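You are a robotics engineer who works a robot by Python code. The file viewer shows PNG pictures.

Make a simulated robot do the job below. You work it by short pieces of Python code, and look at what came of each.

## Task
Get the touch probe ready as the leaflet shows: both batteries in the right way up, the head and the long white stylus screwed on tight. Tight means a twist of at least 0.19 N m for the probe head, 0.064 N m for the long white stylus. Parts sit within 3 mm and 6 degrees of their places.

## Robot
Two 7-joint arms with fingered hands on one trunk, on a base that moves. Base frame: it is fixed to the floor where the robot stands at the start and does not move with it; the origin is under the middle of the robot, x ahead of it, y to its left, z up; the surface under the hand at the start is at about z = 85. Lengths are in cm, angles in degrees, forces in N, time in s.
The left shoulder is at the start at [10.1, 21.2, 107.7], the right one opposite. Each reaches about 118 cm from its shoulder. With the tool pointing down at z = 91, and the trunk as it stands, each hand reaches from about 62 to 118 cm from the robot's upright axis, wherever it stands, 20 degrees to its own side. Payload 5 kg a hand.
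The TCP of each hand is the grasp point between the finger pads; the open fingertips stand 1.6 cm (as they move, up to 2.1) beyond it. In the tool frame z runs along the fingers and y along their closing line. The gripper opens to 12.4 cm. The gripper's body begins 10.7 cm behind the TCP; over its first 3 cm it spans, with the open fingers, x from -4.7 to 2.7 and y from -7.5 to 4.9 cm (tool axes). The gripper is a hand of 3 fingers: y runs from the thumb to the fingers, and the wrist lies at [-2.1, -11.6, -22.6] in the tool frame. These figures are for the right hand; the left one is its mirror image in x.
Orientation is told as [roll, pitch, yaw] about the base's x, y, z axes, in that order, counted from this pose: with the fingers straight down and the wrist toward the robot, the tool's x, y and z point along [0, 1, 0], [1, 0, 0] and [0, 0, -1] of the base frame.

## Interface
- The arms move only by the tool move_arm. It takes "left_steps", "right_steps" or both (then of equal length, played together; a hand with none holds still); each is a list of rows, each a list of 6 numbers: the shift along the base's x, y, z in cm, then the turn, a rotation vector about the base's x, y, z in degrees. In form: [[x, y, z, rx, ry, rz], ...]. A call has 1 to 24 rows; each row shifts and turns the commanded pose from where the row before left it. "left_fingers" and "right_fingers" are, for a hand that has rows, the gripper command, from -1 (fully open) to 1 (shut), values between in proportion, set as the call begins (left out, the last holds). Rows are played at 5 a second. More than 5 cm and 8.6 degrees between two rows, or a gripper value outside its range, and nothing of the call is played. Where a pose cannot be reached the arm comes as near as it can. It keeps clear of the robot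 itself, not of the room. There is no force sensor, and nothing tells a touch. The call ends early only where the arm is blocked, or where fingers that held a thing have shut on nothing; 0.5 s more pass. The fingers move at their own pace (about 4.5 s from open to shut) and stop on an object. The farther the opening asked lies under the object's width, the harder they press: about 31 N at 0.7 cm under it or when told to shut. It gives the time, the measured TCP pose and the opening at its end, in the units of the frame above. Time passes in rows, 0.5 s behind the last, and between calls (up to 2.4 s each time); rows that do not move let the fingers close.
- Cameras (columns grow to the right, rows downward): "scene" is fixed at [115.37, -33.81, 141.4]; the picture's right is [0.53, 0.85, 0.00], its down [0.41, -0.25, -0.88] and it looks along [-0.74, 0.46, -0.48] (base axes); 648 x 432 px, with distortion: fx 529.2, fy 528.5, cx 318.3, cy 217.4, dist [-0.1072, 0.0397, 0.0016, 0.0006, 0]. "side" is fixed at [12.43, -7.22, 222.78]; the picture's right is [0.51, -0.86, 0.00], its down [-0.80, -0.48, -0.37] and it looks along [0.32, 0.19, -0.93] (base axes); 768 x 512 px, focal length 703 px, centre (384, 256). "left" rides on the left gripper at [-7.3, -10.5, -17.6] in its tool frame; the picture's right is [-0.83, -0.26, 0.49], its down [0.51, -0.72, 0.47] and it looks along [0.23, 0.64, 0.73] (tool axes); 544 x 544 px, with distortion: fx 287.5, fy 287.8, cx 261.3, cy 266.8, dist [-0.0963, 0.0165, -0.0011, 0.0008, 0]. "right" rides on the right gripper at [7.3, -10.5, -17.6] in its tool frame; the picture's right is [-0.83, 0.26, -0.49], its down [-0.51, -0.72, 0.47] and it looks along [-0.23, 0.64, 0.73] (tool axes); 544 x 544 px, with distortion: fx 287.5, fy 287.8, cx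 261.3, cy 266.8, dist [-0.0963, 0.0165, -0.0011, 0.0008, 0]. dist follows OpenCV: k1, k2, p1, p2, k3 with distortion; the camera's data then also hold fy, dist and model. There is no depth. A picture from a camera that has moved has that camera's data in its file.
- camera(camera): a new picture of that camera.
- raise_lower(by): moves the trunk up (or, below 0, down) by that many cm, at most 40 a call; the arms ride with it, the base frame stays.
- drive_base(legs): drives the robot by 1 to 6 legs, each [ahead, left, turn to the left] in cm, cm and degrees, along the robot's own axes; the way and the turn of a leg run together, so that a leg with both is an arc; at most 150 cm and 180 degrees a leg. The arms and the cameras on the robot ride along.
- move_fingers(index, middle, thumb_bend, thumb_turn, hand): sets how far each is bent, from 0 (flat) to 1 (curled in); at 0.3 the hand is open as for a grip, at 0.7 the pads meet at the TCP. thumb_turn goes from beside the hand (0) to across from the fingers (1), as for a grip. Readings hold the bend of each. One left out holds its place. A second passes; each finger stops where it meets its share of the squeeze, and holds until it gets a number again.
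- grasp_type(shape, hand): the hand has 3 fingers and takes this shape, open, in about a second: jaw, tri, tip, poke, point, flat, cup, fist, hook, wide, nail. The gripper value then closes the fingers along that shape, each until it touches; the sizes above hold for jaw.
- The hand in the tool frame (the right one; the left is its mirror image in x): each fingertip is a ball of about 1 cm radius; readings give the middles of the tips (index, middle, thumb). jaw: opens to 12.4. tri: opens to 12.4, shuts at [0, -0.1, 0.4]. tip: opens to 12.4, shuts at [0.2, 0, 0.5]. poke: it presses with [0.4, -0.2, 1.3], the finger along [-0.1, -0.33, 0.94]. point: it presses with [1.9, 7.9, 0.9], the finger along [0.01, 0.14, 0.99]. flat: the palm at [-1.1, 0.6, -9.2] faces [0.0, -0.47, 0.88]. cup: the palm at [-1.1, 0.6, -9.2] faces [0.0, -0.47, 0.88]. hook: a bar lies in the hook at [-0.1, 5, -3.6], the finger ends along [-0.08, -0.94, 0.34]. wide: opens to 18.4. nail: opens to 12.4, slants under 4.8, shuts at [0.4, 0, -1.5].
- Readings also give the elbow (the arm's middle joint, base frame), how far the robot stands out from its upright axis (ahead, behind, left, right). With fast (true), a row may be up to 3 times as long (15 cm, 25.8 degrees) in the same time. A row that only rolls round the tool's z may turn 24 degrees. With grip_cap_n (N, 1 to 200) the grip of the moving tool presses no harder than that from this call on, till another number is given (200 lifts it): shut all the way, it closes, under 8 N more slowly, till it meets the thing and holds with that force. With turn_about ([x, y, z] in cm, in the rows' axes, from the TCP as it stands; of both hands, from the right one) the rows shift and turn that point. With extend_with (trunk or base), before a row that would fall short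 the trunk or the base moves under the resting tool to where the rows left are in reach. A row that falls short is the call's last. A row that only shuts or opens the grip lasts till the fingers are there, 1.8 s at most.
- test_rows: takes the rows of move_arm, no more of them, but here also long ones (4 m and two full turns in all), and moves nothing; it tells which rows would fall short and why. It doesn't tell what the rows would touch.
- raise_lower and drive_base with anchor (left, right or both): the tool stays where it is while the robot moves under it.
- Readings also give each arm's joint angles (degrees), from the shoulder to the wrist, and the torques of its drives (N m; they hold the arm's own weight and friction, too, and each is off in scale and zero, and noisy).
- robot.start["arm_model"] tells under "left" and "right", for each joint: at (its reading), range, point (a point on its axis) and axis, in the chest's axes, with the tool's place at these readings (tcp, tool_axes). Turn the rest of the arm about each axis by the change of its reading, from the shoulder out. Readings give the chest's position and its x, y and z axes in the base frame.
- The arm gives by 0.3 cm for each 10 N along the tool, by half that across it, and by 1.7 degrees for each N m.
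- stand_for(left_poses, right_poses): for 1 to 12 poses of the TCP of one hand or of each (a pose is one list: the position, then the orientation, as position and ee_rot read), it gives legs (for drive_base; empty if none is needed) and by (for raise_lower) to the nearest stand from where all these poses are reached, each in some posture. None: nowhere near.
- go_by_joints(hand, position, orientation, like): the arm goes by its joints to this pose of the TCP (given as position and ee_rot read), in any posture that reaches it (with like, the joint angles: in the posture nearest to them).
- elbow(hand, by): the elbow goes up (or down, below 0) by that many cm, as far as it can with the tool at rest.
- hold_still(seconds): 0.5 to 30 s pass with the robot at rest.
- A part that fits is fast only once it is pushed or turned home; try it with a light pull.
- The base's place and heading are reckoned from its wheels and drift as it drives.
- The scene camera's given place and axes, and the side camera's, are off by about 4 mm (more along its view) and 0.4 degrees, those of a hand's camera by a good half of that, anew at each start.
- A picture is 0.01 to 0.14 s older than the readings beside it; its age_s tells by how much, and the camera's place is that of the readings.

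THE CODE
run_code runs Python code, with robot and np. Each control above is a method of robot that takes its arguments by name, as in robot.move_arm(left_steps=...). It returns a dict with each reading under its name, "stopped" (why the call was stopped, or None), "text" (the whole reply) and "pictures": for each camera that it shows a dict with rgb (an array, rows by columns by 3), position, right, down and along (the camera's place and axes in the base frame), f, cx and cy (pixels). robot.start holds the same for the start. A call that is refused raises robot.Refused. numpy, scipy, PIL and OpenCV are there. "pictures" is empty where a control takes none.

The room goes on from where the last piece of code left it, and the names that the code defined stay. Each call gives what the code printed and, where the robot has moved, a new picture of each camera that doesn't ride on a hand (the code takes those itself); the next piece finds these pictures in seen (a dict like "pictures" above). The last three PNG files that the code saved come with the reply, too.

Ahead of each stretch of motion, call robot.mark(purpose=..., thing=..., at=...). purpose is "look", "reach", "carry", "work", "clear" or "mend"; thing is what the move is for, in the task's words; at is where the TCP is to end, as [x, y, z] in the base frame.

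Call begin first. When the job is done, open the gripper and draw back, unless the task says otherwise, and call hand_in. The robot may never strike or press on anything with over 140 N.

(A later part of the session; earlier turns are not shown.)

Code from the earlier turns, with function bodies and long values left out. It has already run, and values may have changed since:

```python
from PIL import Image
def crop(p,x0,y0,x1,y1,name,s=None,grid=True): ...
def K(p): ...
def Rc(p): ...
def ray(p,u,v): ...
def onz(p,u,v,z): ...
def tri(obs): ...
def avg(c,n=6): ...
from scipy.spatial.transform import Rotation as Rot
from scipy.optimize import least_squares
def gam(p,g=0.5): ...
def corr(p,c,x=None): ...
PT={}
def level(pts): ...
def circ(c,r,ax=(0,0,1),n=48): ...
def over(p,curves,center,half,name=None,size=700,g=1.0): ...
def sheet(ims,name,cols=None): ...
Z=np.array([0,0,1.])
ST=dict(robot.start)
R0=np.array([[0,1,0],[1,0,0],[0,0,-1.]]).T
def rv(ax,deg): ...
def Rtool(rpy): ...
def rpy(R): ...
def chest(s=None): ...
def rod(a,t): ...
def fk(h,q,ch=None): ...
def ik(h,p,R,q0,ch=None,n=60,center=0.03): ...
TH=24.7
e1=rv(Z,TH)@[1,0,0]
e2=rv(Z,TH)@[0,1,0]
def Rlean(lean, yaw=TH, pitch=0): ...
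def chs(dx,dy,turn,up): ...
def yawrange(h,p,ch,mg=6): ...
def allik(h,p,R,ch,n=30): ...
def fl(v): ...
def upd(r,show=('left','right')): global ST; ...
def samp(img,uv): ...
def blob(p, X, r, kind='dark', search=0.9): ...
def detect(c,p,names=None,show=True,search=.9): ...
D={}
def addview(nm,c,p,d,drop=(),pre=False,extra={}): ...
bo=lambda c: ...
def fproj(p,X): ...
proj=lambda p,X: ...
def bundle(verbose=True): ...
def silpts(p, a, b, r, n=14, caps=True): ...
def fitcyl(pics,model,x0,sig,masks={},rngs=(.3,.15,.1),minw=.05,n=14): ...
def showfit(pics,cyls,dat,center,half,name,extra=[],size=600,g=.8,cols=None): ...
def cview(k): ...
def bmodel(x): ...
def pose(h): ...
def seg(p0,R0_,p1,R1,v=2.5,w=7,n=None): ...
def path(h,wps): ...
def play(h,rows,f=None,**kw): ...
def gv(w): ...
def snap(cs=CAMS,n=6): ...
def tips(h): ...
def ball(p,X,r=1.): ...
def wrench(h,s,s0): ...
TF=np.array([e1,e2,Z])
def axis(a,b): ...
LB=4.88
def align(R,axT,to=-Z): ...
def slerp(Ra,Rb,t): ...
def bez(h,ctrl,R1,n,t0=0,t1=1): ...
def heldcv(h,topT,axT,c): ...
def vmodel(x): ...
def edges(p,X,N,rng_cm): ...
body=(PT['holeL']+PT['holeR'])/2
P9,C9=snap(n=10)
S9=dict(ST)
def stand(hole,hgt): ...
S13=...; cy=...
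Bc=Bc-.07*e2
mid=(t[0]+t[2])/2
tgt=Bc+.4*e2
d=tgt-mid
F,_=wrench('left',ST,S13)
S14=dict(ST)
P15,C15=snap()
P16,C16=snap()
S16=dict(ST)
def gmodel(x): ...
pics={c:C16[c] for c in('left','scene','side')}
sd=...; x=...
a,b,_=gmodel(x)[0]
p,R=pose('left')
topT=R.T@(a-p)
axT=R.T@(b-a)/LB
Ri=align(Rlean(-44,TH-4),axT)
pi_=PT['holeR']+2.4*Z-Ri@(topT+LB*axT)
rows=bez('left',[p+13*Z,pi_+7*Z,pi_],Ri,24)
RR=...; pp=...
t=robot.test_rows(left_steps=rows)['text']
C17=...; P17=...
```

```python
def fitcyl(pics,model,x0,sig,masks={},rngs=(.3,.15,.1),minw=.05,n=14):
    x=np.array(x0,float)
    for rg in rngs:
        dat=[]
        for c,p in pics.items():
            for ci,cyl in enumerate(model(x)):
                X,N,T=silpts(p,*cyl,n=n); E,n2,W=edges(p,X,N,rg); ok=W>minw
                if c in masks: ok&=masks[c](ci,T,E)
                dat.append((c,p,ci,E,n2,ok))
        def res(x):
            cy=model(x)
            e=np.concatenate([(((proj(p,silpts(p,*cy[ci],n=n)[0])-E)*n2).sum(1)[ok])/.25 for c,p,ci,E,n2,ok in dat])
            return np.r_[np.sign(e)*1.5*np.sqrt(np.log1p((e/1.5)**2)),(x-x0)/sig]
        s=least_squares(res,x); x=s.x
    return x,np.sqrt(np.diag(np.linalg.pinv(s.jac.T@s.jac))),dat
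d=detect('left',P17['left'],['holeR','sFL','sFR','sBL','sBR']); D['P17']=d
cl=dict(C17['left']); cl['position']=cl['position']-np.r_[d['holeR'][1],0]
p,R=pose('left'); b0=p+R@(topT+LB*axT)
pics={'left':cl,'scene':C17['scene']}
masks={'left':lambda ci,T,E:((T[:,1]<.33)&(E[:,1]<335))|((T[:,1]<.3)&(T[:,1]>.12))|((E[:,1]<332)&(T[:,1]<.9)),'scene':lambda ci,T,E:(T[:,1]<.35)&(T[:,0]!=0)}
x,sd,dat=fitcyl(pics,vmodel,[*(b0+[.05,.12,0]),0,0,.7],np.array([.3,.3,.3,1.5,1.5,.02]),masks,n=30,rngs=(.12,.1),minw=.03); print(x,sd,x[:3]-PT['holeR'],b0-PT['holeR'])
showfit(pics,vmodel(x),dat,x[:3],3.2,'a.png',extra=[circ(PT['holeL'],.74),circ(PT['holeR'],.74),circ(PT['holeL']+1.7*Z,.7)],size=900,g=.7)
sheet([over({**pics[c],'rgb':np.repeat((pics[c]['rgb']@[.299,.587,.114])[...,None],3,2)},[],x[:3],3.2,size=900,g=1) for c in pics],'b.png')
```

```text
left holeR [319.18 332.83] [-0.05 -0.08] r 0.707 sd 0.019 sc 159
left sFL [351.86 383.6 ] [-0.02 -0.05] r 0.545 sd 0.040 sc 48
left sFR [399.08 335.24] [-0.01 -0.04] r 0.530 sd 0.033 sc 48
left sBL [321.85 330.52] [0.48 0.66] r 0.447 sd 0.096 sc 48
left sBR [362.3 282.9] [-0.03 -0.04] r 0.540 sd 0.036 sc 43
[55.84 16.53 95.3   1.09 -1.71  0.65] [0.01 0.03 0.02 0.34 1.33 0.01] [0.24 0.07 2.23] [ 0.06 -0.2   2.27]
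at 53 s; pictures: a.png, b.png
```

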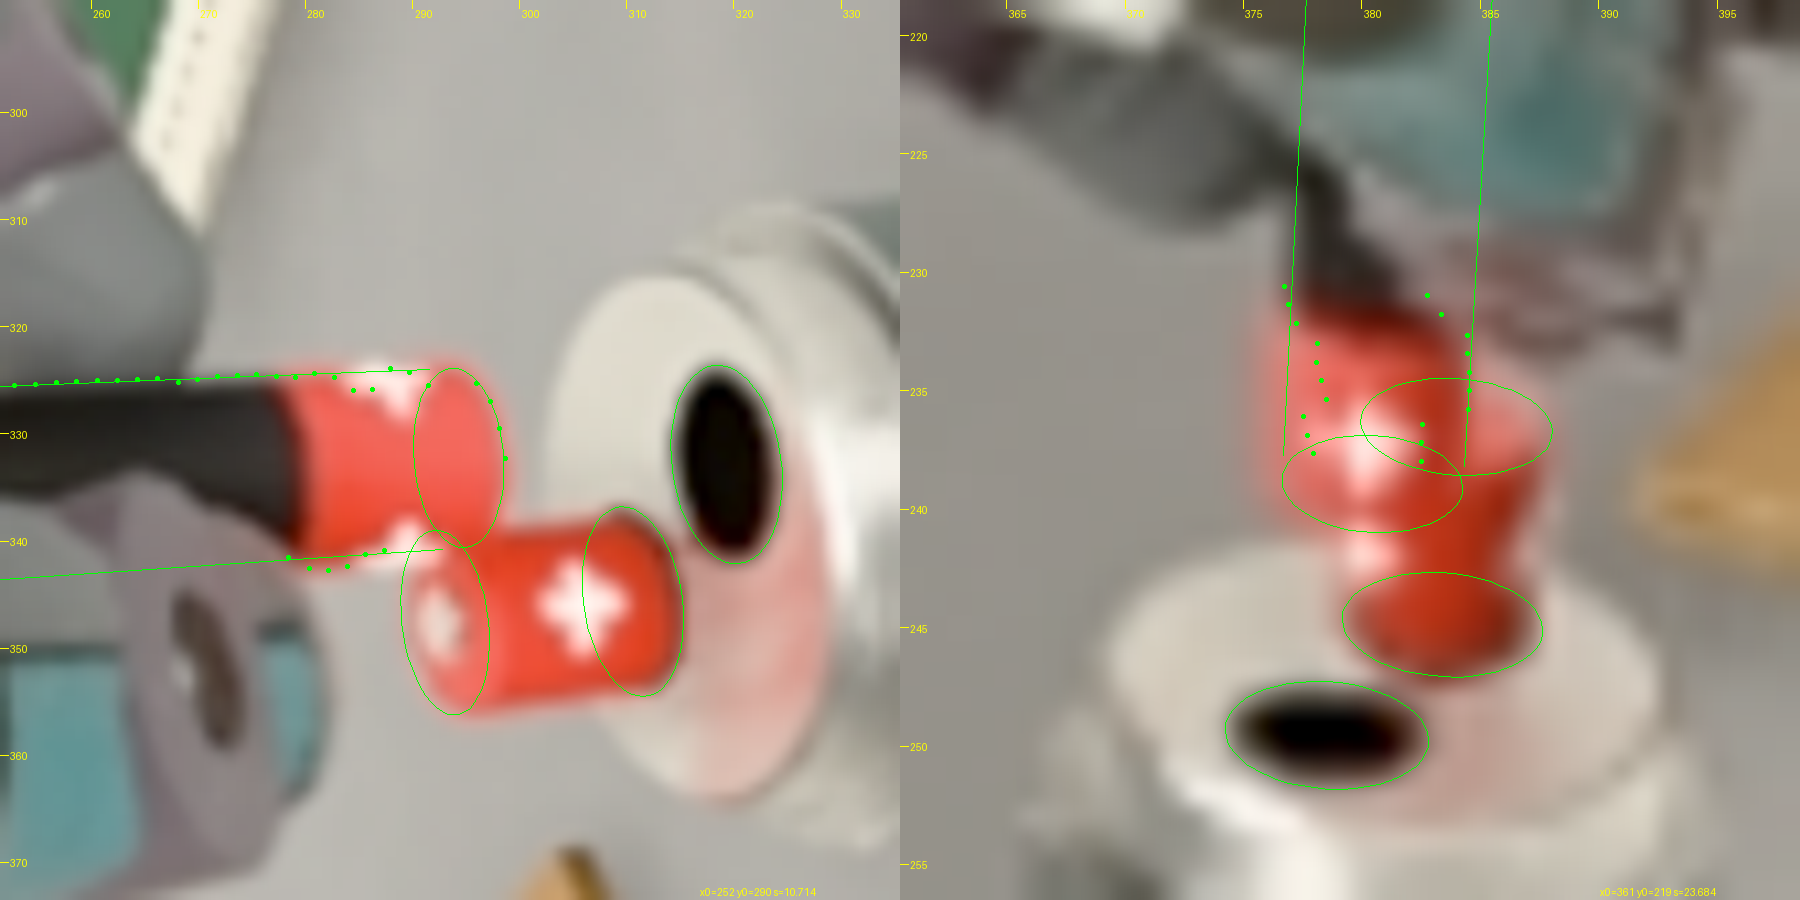

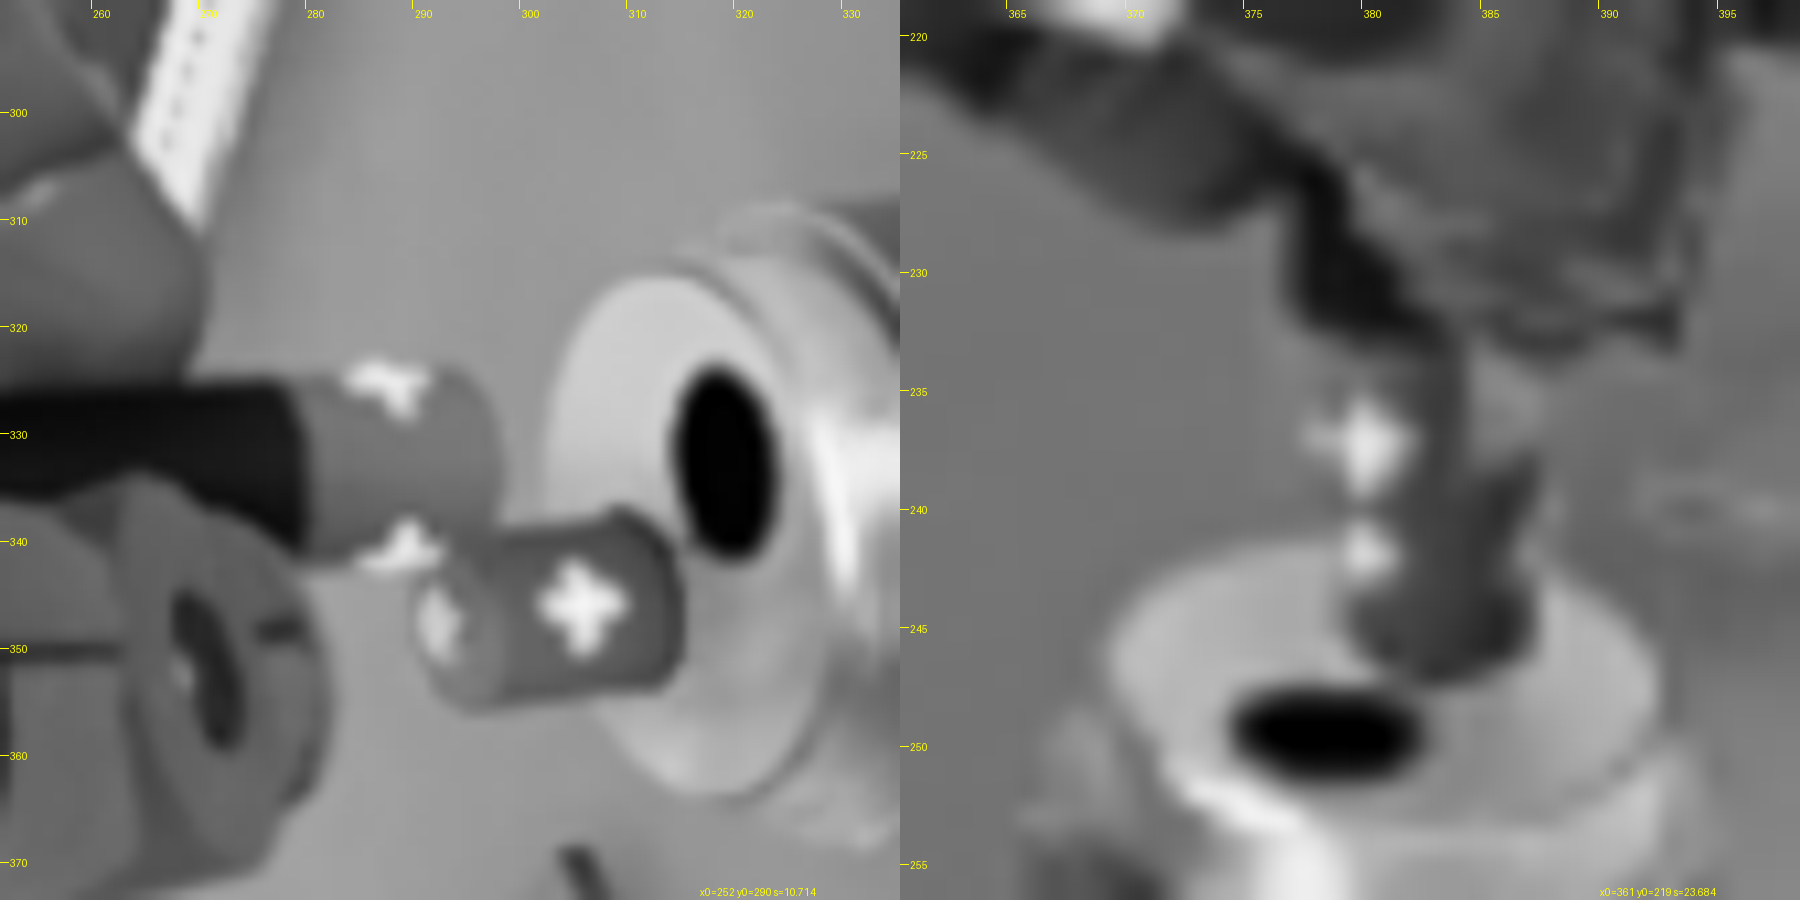

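```python
r=play('left',[[-.11,-.03,-.6,0,-.4,0],[-.14,-.03,-.6,0,-.4,0],[0,0,-.55,0,0,0]])
P18,C18=snap(n=8); S18=dict(ST)
d=detect('left',P18['left'],['sFL','sFR','sBR'])
off=np.mean([d[k][1]-D['P17'][k][1] for k in d],0)+D['P17']['holeR'][1]; print(off)
cl=dict(C18['left']); cl['position']=cl['position']-np.r_[off,0]
pics={'left':cl,'scene':C18['scene']}
masks={'left':lambda ci,T,E:((T[:,1]<.38)&(T[:,1]>.22))|((E[:,1]<332)&(T[:,1]<.9)&(T[:,0]!=0)),'scene':lambda ci,T,E:(T[:,1]<.5)&(T[:,0]!=0)&((T[:,1]<.2)|(E[:,0]<378))}
x,sd,dat=fitcyl(pics,vmodel,[*(PT['holeR']+.48*Z),0,0,.69],np.array([.3,.3,.05,1.5,1.5,.01]),masks,n=30,rngs=(.1,.1),minw=.03); print(x,sd,x[:3]-PT['holeR'])
showfit(pics,vmodel(x),dat,x[:3],3.,'a.png',extra=[circ(PT['holeL'],.74),circ(PT['holeR'],.74),circ(body,2.03)],size=900,g=.7)
def lum(p): return {**p,'rgb':np.repeat((p['rgb']@[.299,.587,.114])[...,None],3,2)}
sheet([over(lum(pics[c]),[],x[:3],3.,size=900,g=1) for c in pics],'b.png')
```

```text
t 53.9 stopped None
left ('position', [55.82, 16.01, 96.94]) ('ee_rot', [41.9, -1.3, 20.8]) ('width', 0.74) ('fingertips', [[-0.31, 1.16, 0.6], [1.33, -0.46, -6.53], [-0.09, -1.83, 0.36]]) ('joint angles', [131.9, 2.8, -114.7, 99.3, 63.0, -104.2, 81.4]) ('joint torques', [42.39, 3.42, 14.49, -4.15, -1.34, -0.76, 0.08]) ('elbow', [32.9, 35.79, 133.24])
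left sFL [335.79 385.04] [-0.09  0.1 ] r 0.554 sd 0.040 sc 50
left sFR [381.03 335.8 ] [-0.07  0.1 ] r 0.536 sd 0.034 sc 47
left sBR [346.46 281.94] [-0.07  0.1 ] r 0.544 sd 0.040 sc 44
[-0.11  0.07]
[55.61 16.38 93.54  0.57 -0.06  0.68] [0.01 0.04 0.05 0.32 1.18 0.01] [ 0.01 -0.08  0.48]
at 54 s; pictures: scene, side, a.png, b.png
```

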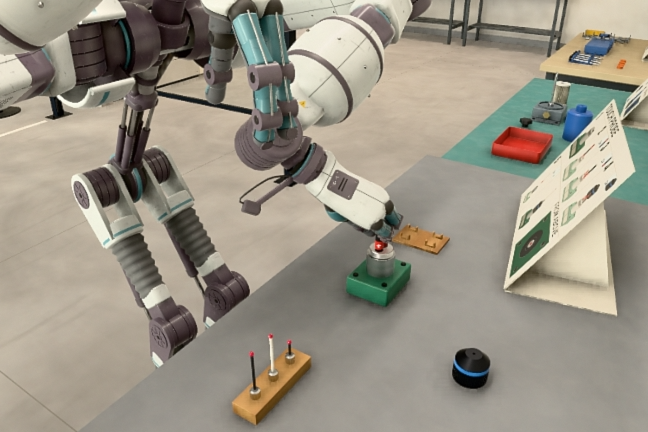

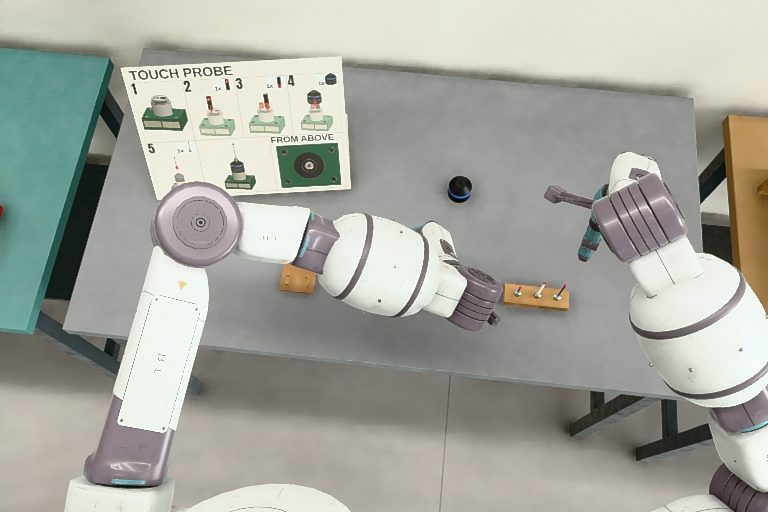

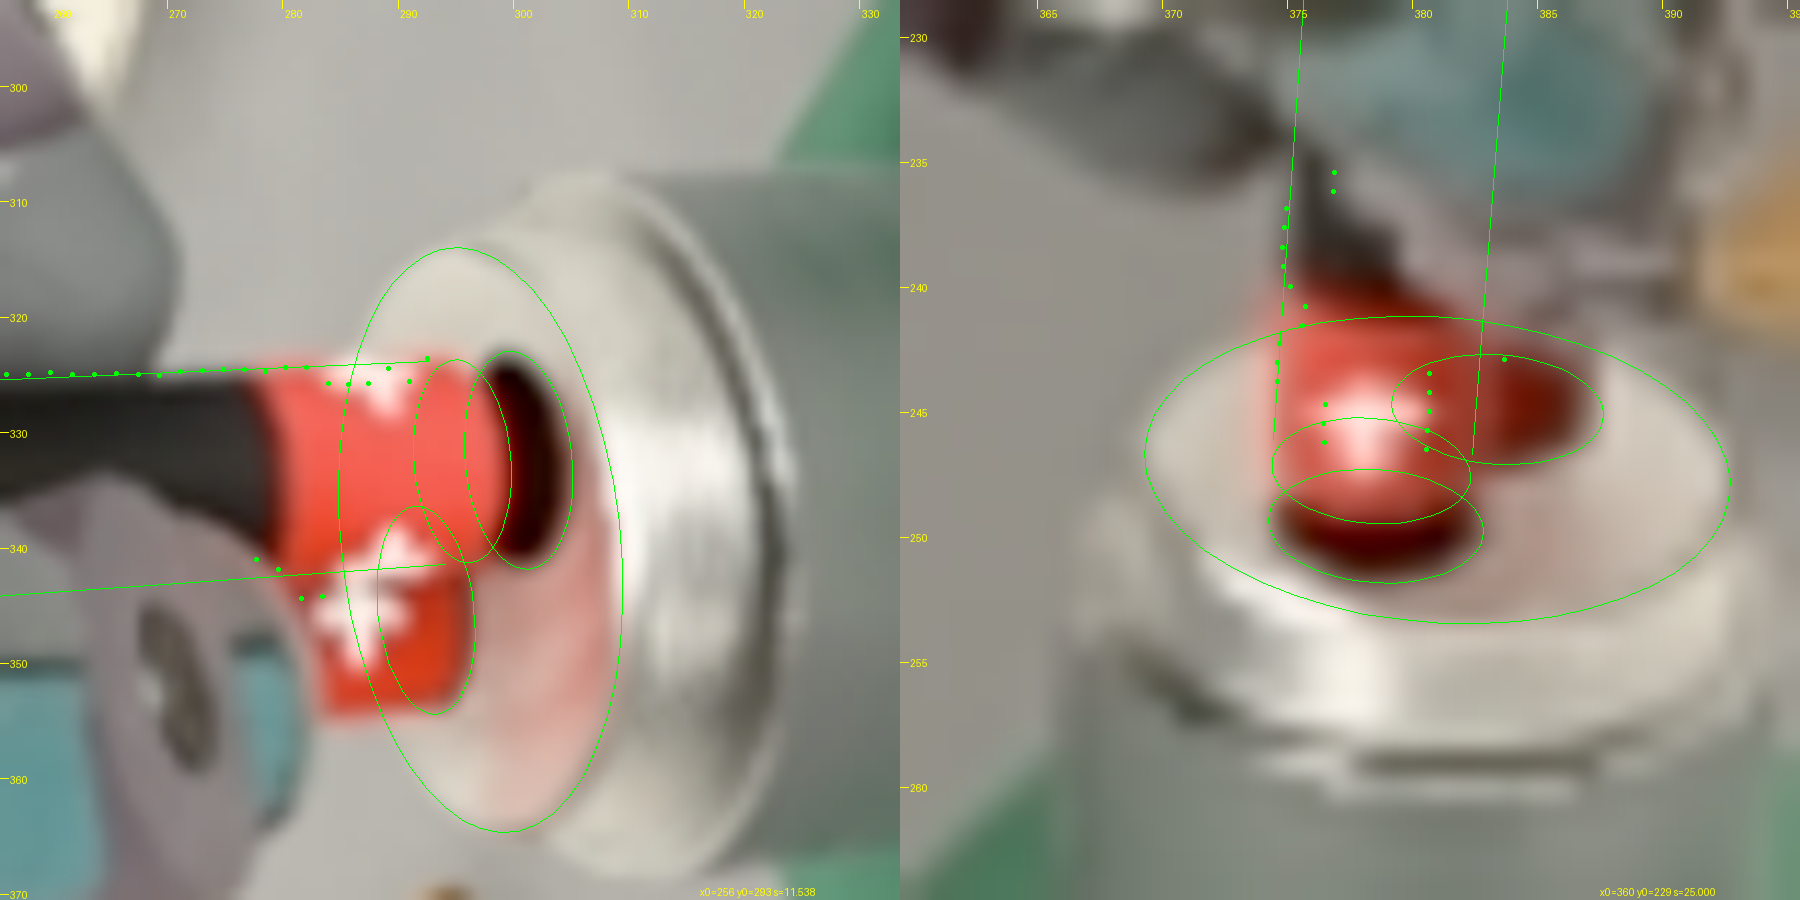

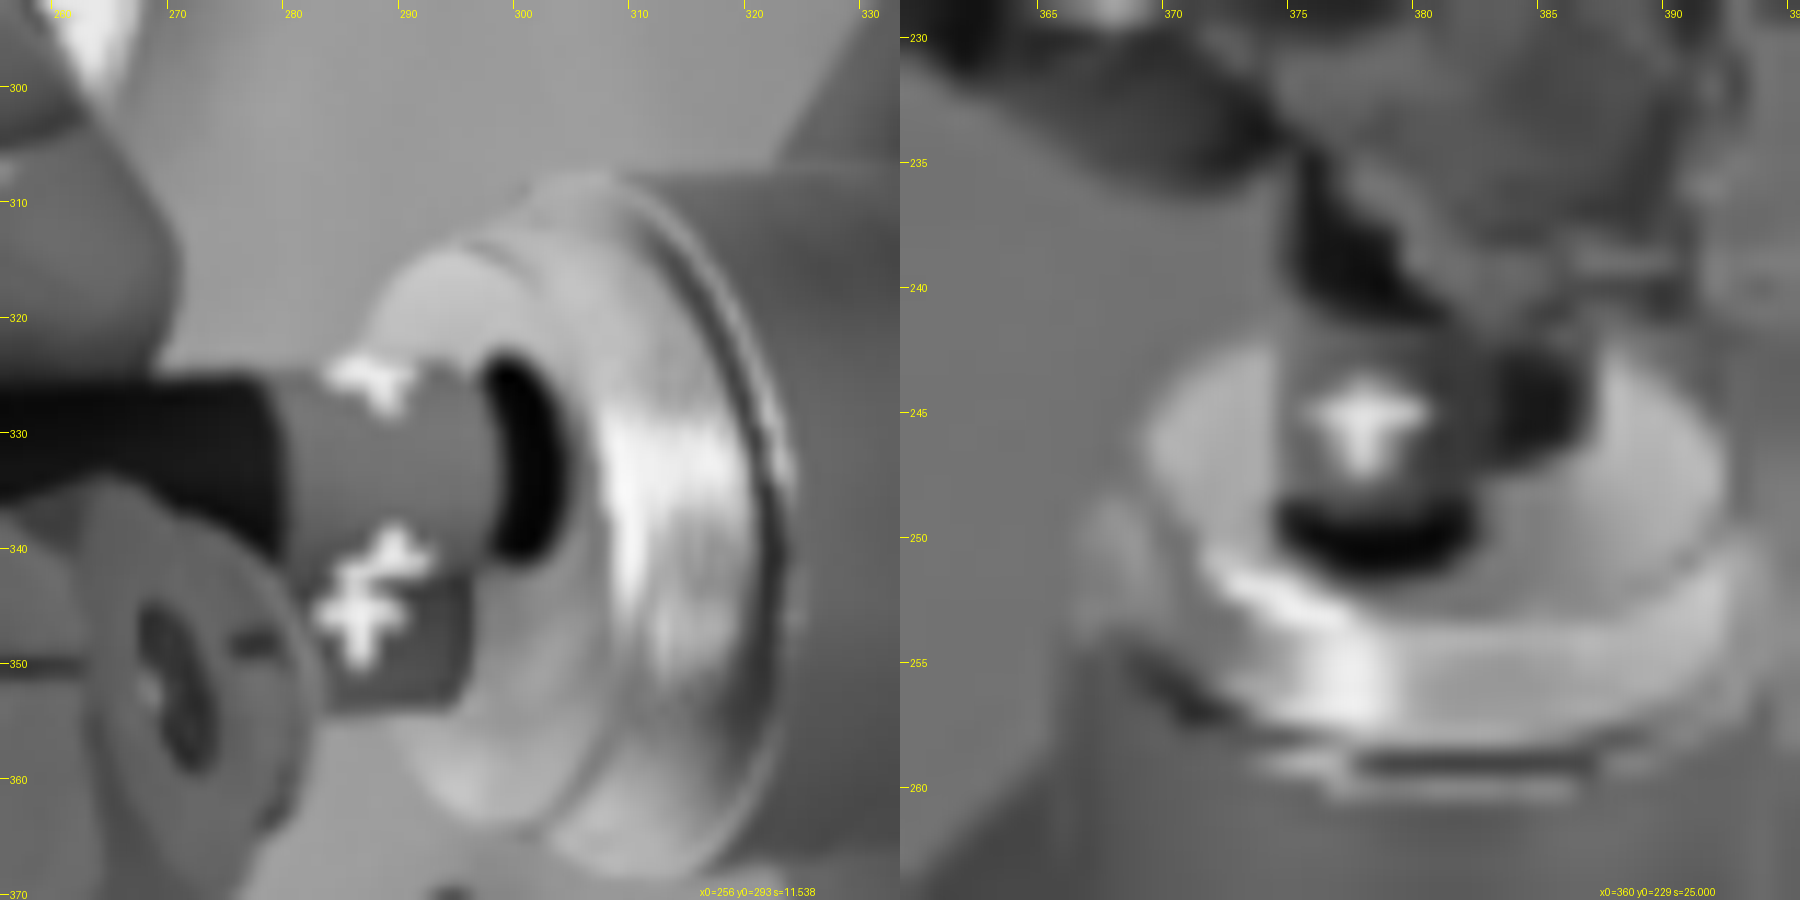

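```python
r=play('left',[[0,.06,-.25,0,0,0]]+[[0,0,-.17,0,0,0]]*4)
F,_=wrench('left',ST,S18); print(F)
q=avg('left',4); dif=np.abs(q['rgb'][326:340,255:296].astype(float)-P18['left']['rgb'][326:340,255:296]).mean(); print('dif',dif)
if np.linalg.norm(F)<2.5 and dif<9:
    r=play('left',[[0,0,-.22,0,0,0]]*4); print(wrench('left',ST,S18))
P19,C19=snap(); S19=dict(ST); print(tips('left'))
sheet([over(C19[c],[],PT['holeR']+1*Z,4,size=800,g=.7) for c in('left','scene')],'a.png')
```

```text
t 55.1 stopped None
left ('position', [55.7, 16.09, 96.16]) ('ee_rot', [41.9, -1.1, 21.0]) ('width', 0.73) ('fingertips', [[-0.31, 1.16, 0.6], [1.33, -0.46, -6.53], [-0.09, -1.83, 0.36]]) ('joint angles', [131.4, 2.6, -115.7, 99.3, 62.8, -103.4, 82.1]) ('joint torques', [41.95, 3.75, 14.59, -3.85, -1.39, -0.84, 0.13]) ('elbow', [33.0, 35.78, 133.14])
[ 0.02 -0.11 -0.13]
dif 8.655052264808363
t 56.2 stopped None
left ('position', [55.95, 16.03, 95.25]) ('ee_rot', [41.9, -1.0, 20.9]) ('width', 0.73) ('fingertips', [[-0.31, 1.16, 0.6], [1.33, -0.46, -6.53], [-0.09, -1.83, 0.36]]) ('joint angles', [130.7, 2.4, -116.1, 98.8, 62.2, -103.2, 82.3]) ('joint torques', [42.4, 3.5, 14.22, -3.61, -1.41, -0.88, 0.13]) ('elbow', [33.07, 35.78, 132.48])
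(array([ 0.06, -0.3 , -0.15]), array([-0.09, -0.1 , -0.19,  0.59, -0.06, -0.04,  0.06]))
[[ 56.98  16.61  94.62]
 [ 56.63  12.68 100.99]
 [ 54.18  15.54  94.89]]
at 56 s; pictures: scene, side, a.png
```

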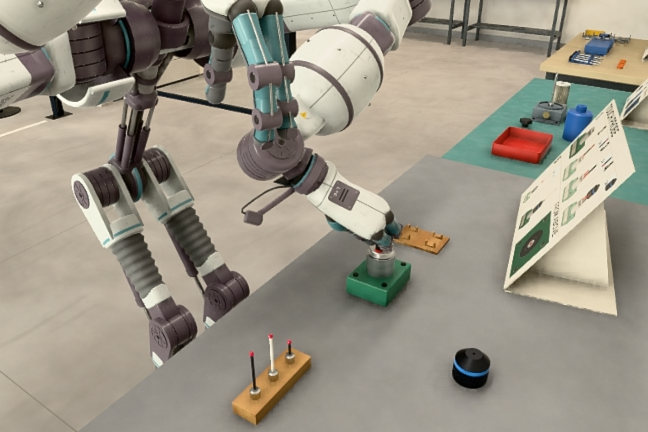

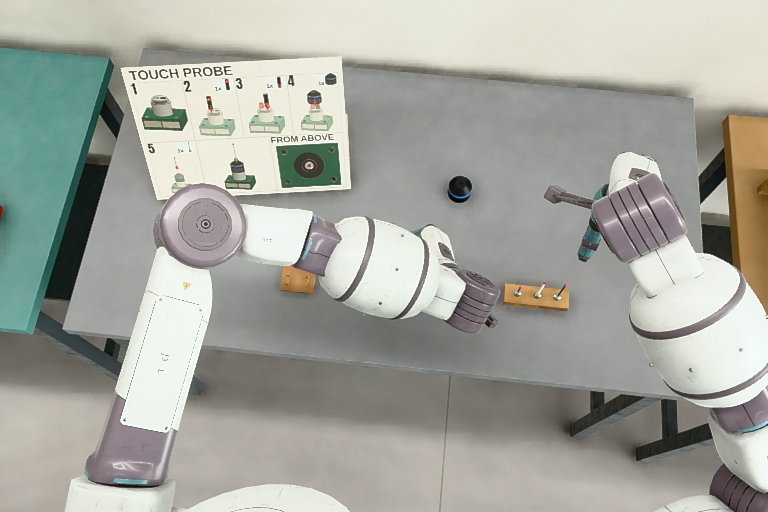

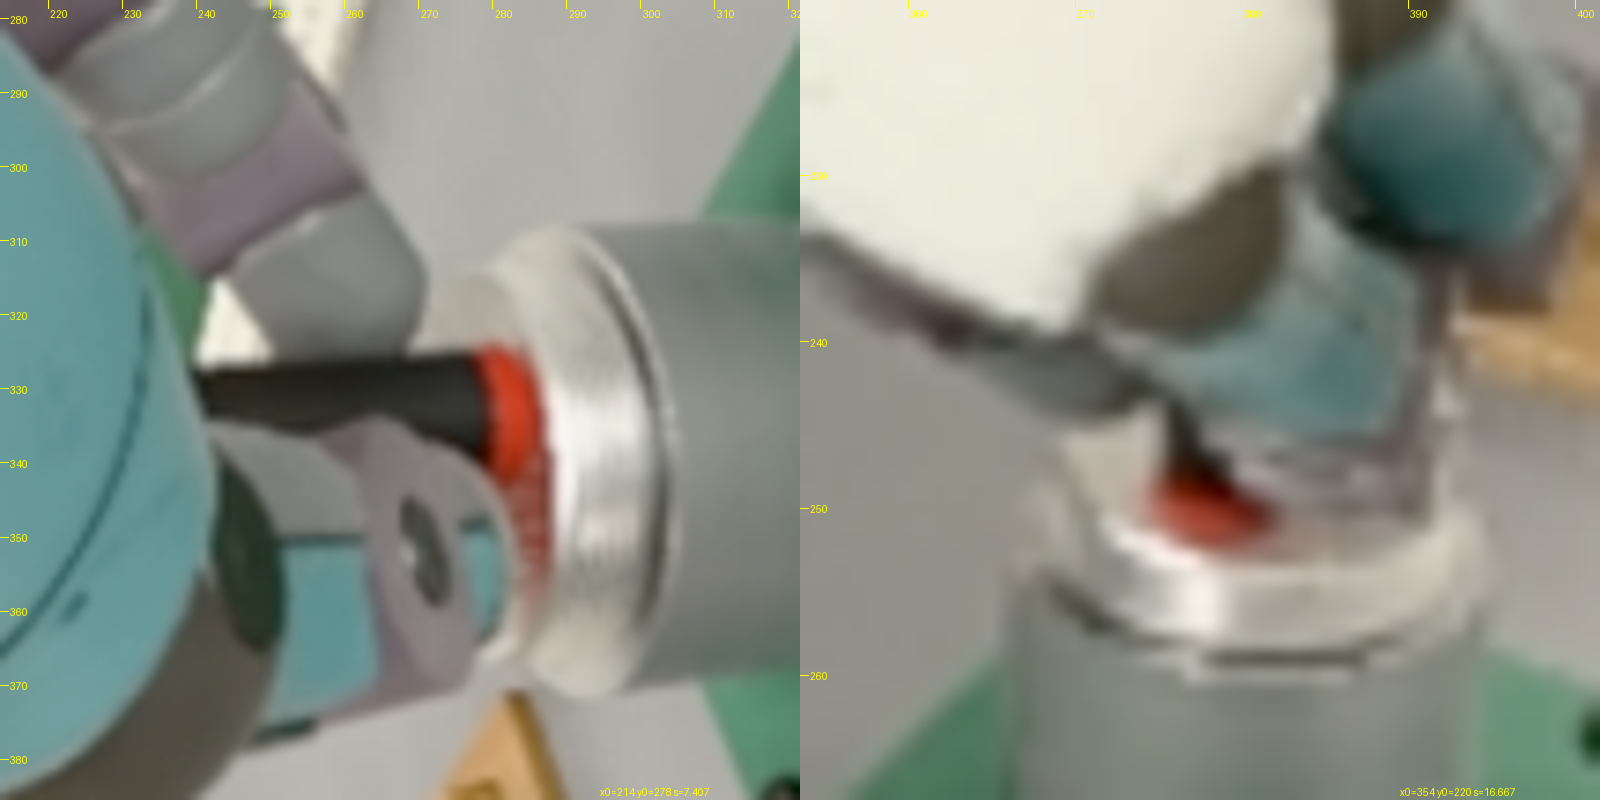

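```python
robot.mark(purpose='clear',thing='second battery',at=fl(pose('left')[0]))
r=play('left',[[0]*6]*2,f=gv(3.0))
P20,C20=snap(); S20=dict(ST)
sheet([over(C20[c],stand('holeR',1.8),PT['holeR']+1*Z,4,size=800,g=.7) for c in('left','scene')],'a.png')
```

```text
t 57.8 stopped None
left ('position', [55.95, 16.04, 95.27]) ('ee_rot', [41.8, -1.2, 20.9]) ('width', 3.15) ('fingertips', [[-0.21, 2.46, 0.47], [1.3, -0.51, -5.8], [0.0, -2.55, 0.4]]) ('joint angles', [130.7, 2.4, -116.1, 98.8, 62.2, -103.2, 82.3]) ('joint torques', [41.84, 2.53, 14.45, -4.3, -1.39, -0.85, 0.13]) ('elbow', [33.07, 35.78, 132.48])
at 58 s; pictures: scene, side, a.png
```

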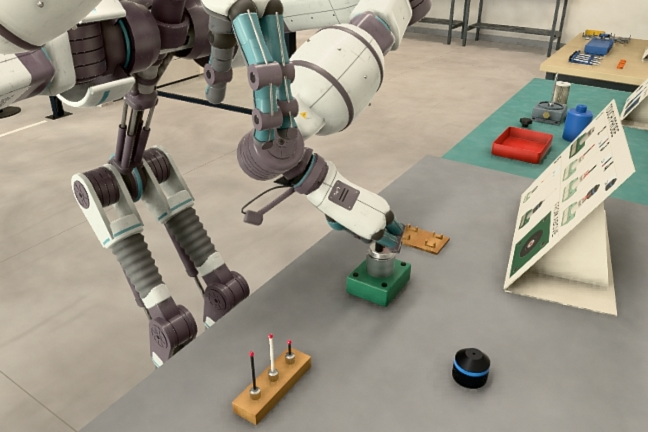

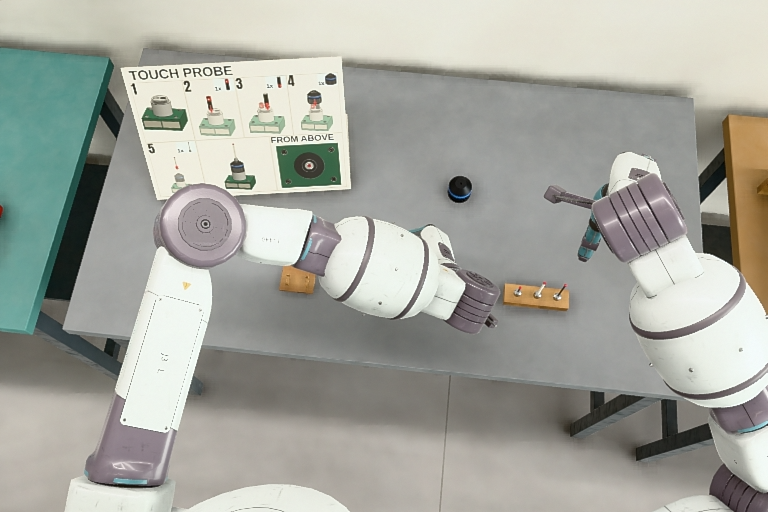

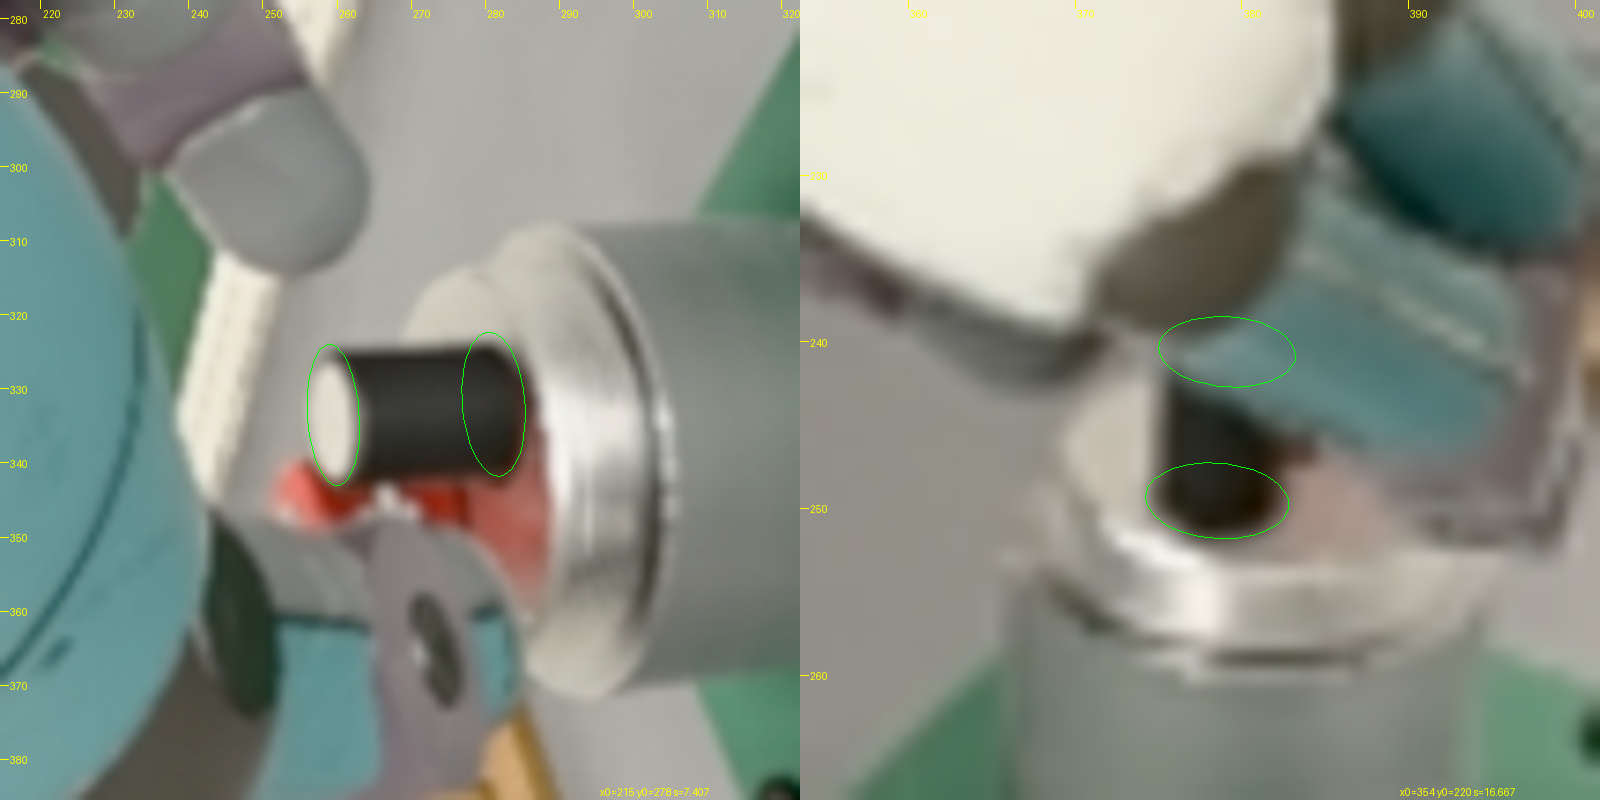

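```python
addview('P17','left',P17['left'],D['P17'],('sBL',))
addview('P9','left',P9['left'],D['P9'],('holeL','holeR','sBL','sBR','sFR','head'))
park=np.array([54.,38.5,96.]); Rpark=Rlean(65,0)
p,R=pose('left')
rowsL=bez('left',[p+12*Z,park+[-3,-6,10],park],Rpark,24,t0=.08)
hp=PT['head'].copy(); preH=np.array([hp[0],hp[1],98.]); RH=rv(Z,35)@R0
print(robot.test_rows(left_steps=rowsL)['text'])
pr,Rr=pose('right')
rowsR=bez('right',[preH+[-2,-8,16],preH],RH,16)
print(robot.test_rows(right_steps=rowsR)['text'])
print(np.abs(np.array(rowsL)).max(0),np.linalg.norm(np.array(rowsR)[:,:3],axis=1).max())
q,e,m,pts=ik('left',park,Rpark,S9['left_joint angles']); print(q,pts)
```

```text
every row is in reach
left fingertips at the last pose, as now bent (base frame): [[56.5, 38.1, 95.9], [53.5, 44.4, 97.2], [51.4, 38.3, 95.8]]
every row is in reach
right fingertips at the last pose, as now bent (base frame): [[85.5, 19.4, 97.6], [87.1, 17.4, 97.5], [74.3, 10.5, 97.8]]
[0.3  1.61 1.02 6.21 1.1  0.91] 3.406110892743096
[ 64.34  46.51 -33.9   91.35 112.68 -54.9   13.7 ] [[ -8.49  12.67 123.25]
 [-11.39  20.53 123.25]
 [ -9.47  32.34 115.32]
 [ -1.46  59.74  97.45]
 [ 12.96  61.77  98.08]
 [ 42.42  59.84 103.6 ]
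 [ 45.73  55.85 101.74]]
at 58 s; pictures: scene, side
```

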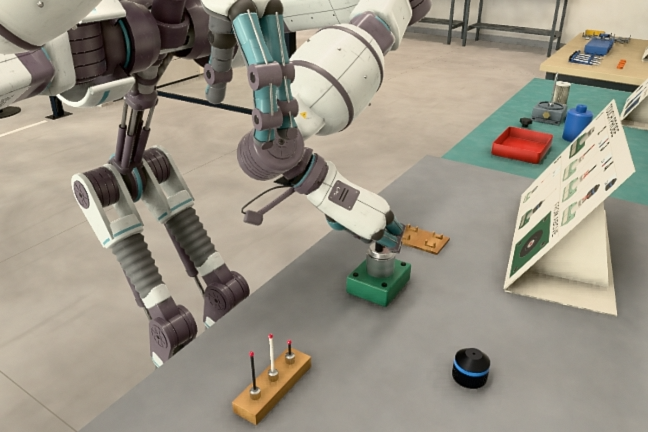

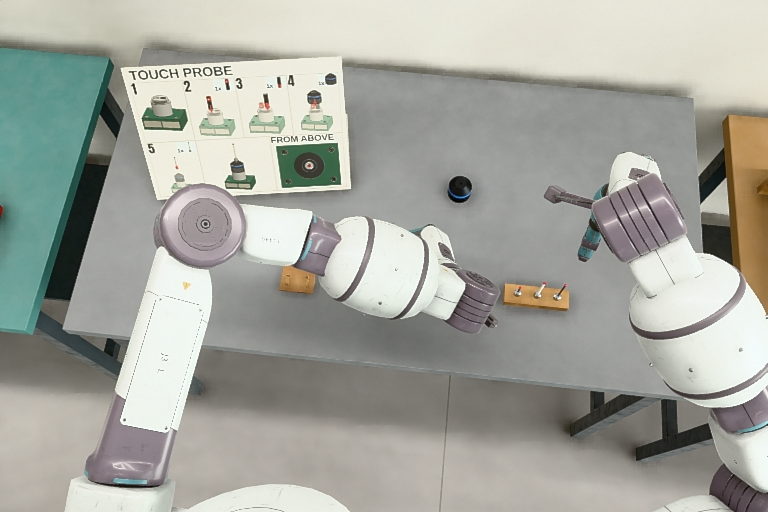

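```python
robot.mark(purpose='clear',thing='second battery',at=fl(park))
r=play('left',rowsL,f=-1)
robot.mark(purpose='reach',thing='probe head',at=fl([hp[0],hp[1],87.2]))
r=upd(robot.grasp_type(shape='tri',hand='right'),['right'])
r=play('right',rowsR,f=gv(7.2))
P21,C21=snap(); S21=dict(ST)
sheet([Image.fromarray(P21[c]['rgb']).resize((1000,1000),Image.BICUBIC) for c in('left','right')],'a.png')
for c in('left','right'): D['P21',c]=detect(c,P21[c],search=.5)
```

```text
t 63.1 stopped None
left ('position', [53.86, 38.72, 95.78]) ('ee_rot', [-64.6, -0.4, 0.0]) ('width', 12.32) ('fingertips', [[-0.01, 7.12, 0.3], [1.34, -0.54, -5.68], [0.04, -7.18, 0.21]]) ('joint angles', [87.2, 57.6, -70.9, 91.3, 140.9, -39.4, -2.2]) ('joint torques', [35.79, 11.68, 18.0, 3.74, 0.81, 0.69, -0.07]) ('elbow', [-1.5, 65.47, 109.51])
t 64.0 stopped None
right ('position', [67.87, -12.68, 126.25]) ('ee_rot', [0.0, 0.0, 0.5]) ('width', 12.24) ('fingertips', [[1.25, 7.16, 0.37], [-1.24, 7.2, 0.58], [-0.08, -7.14, 0.23]]) ('joint angles', [116.6, 61.9, -54.9, 109.3, -113.9, 104.6, -124.3]) ('joint torques', [27.97, -0.08, 17.89, -6.57, -0.38, -0.59, 0.46]) ('elbow', [41.09, -48.72, 124.91])
t 67.6 stopped None
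right ('position', [80.38, 14.57, 98.12]) ('ee_rot', [0.1, -0.2, 35.0]) ('width', 7.18) ('fingertips', [[1.18, 4.63, 0.51], [-1.18, 4.49, 0.55], [0.08, -4.69, 0.35]]) ('joint angles', [100.6, 37.3, -66.0, 83.6, -122.5, 68.3, -151.2]) ('joint torques', [39.0, 3.32, 20.45, -0.69, -0.02, -0.86, 0.52]) ('elbow', [48.67, -30.68, 112.72])
left holeL [378.29 349.26] [ 0.06 -0.28] r 0.789 sd 0.096 sc 116
left holeR [382.82 343.98] [ 0.14 -0.44] r 0.759 sd 0.100 sc 79
left sBL [329.2  357.63] [ 0.03 -0.2 ] r 0.523 sd 0.034 sc 61
left sBR [351.08 339.27] [ 0.02 -0.13] r 0.495 sd 0.038 sc 47
left sFL [358.23 396.01] [-0.01 -0.09] r 0.495 sd 0.051 sc 57
left sFR [377.78 371.45] [-0.04 -0.28] r 0.509 sd 0.086 sc 20
left ballW [429.91 298.54] [-0.18  0.08] r 0.315 sd 0.016 sc 15
left ballB [432.73 295.31] [-0.26  0.  ] r 0.312 sd 0.015 sc 8
left ballS [410.99 314.95] [-0.19  0.02] r 0.325 sd 0.012 sc 19
left head [306.04 242.5 ] [-0.02 -0.27] r 0.229 sd 0.020 sc 5
right head [217.48 359.35] [-0.05  0.17] r 0.199 sd 0.005 sc 12
at 68 s; pictures: scene, side, a.png
```

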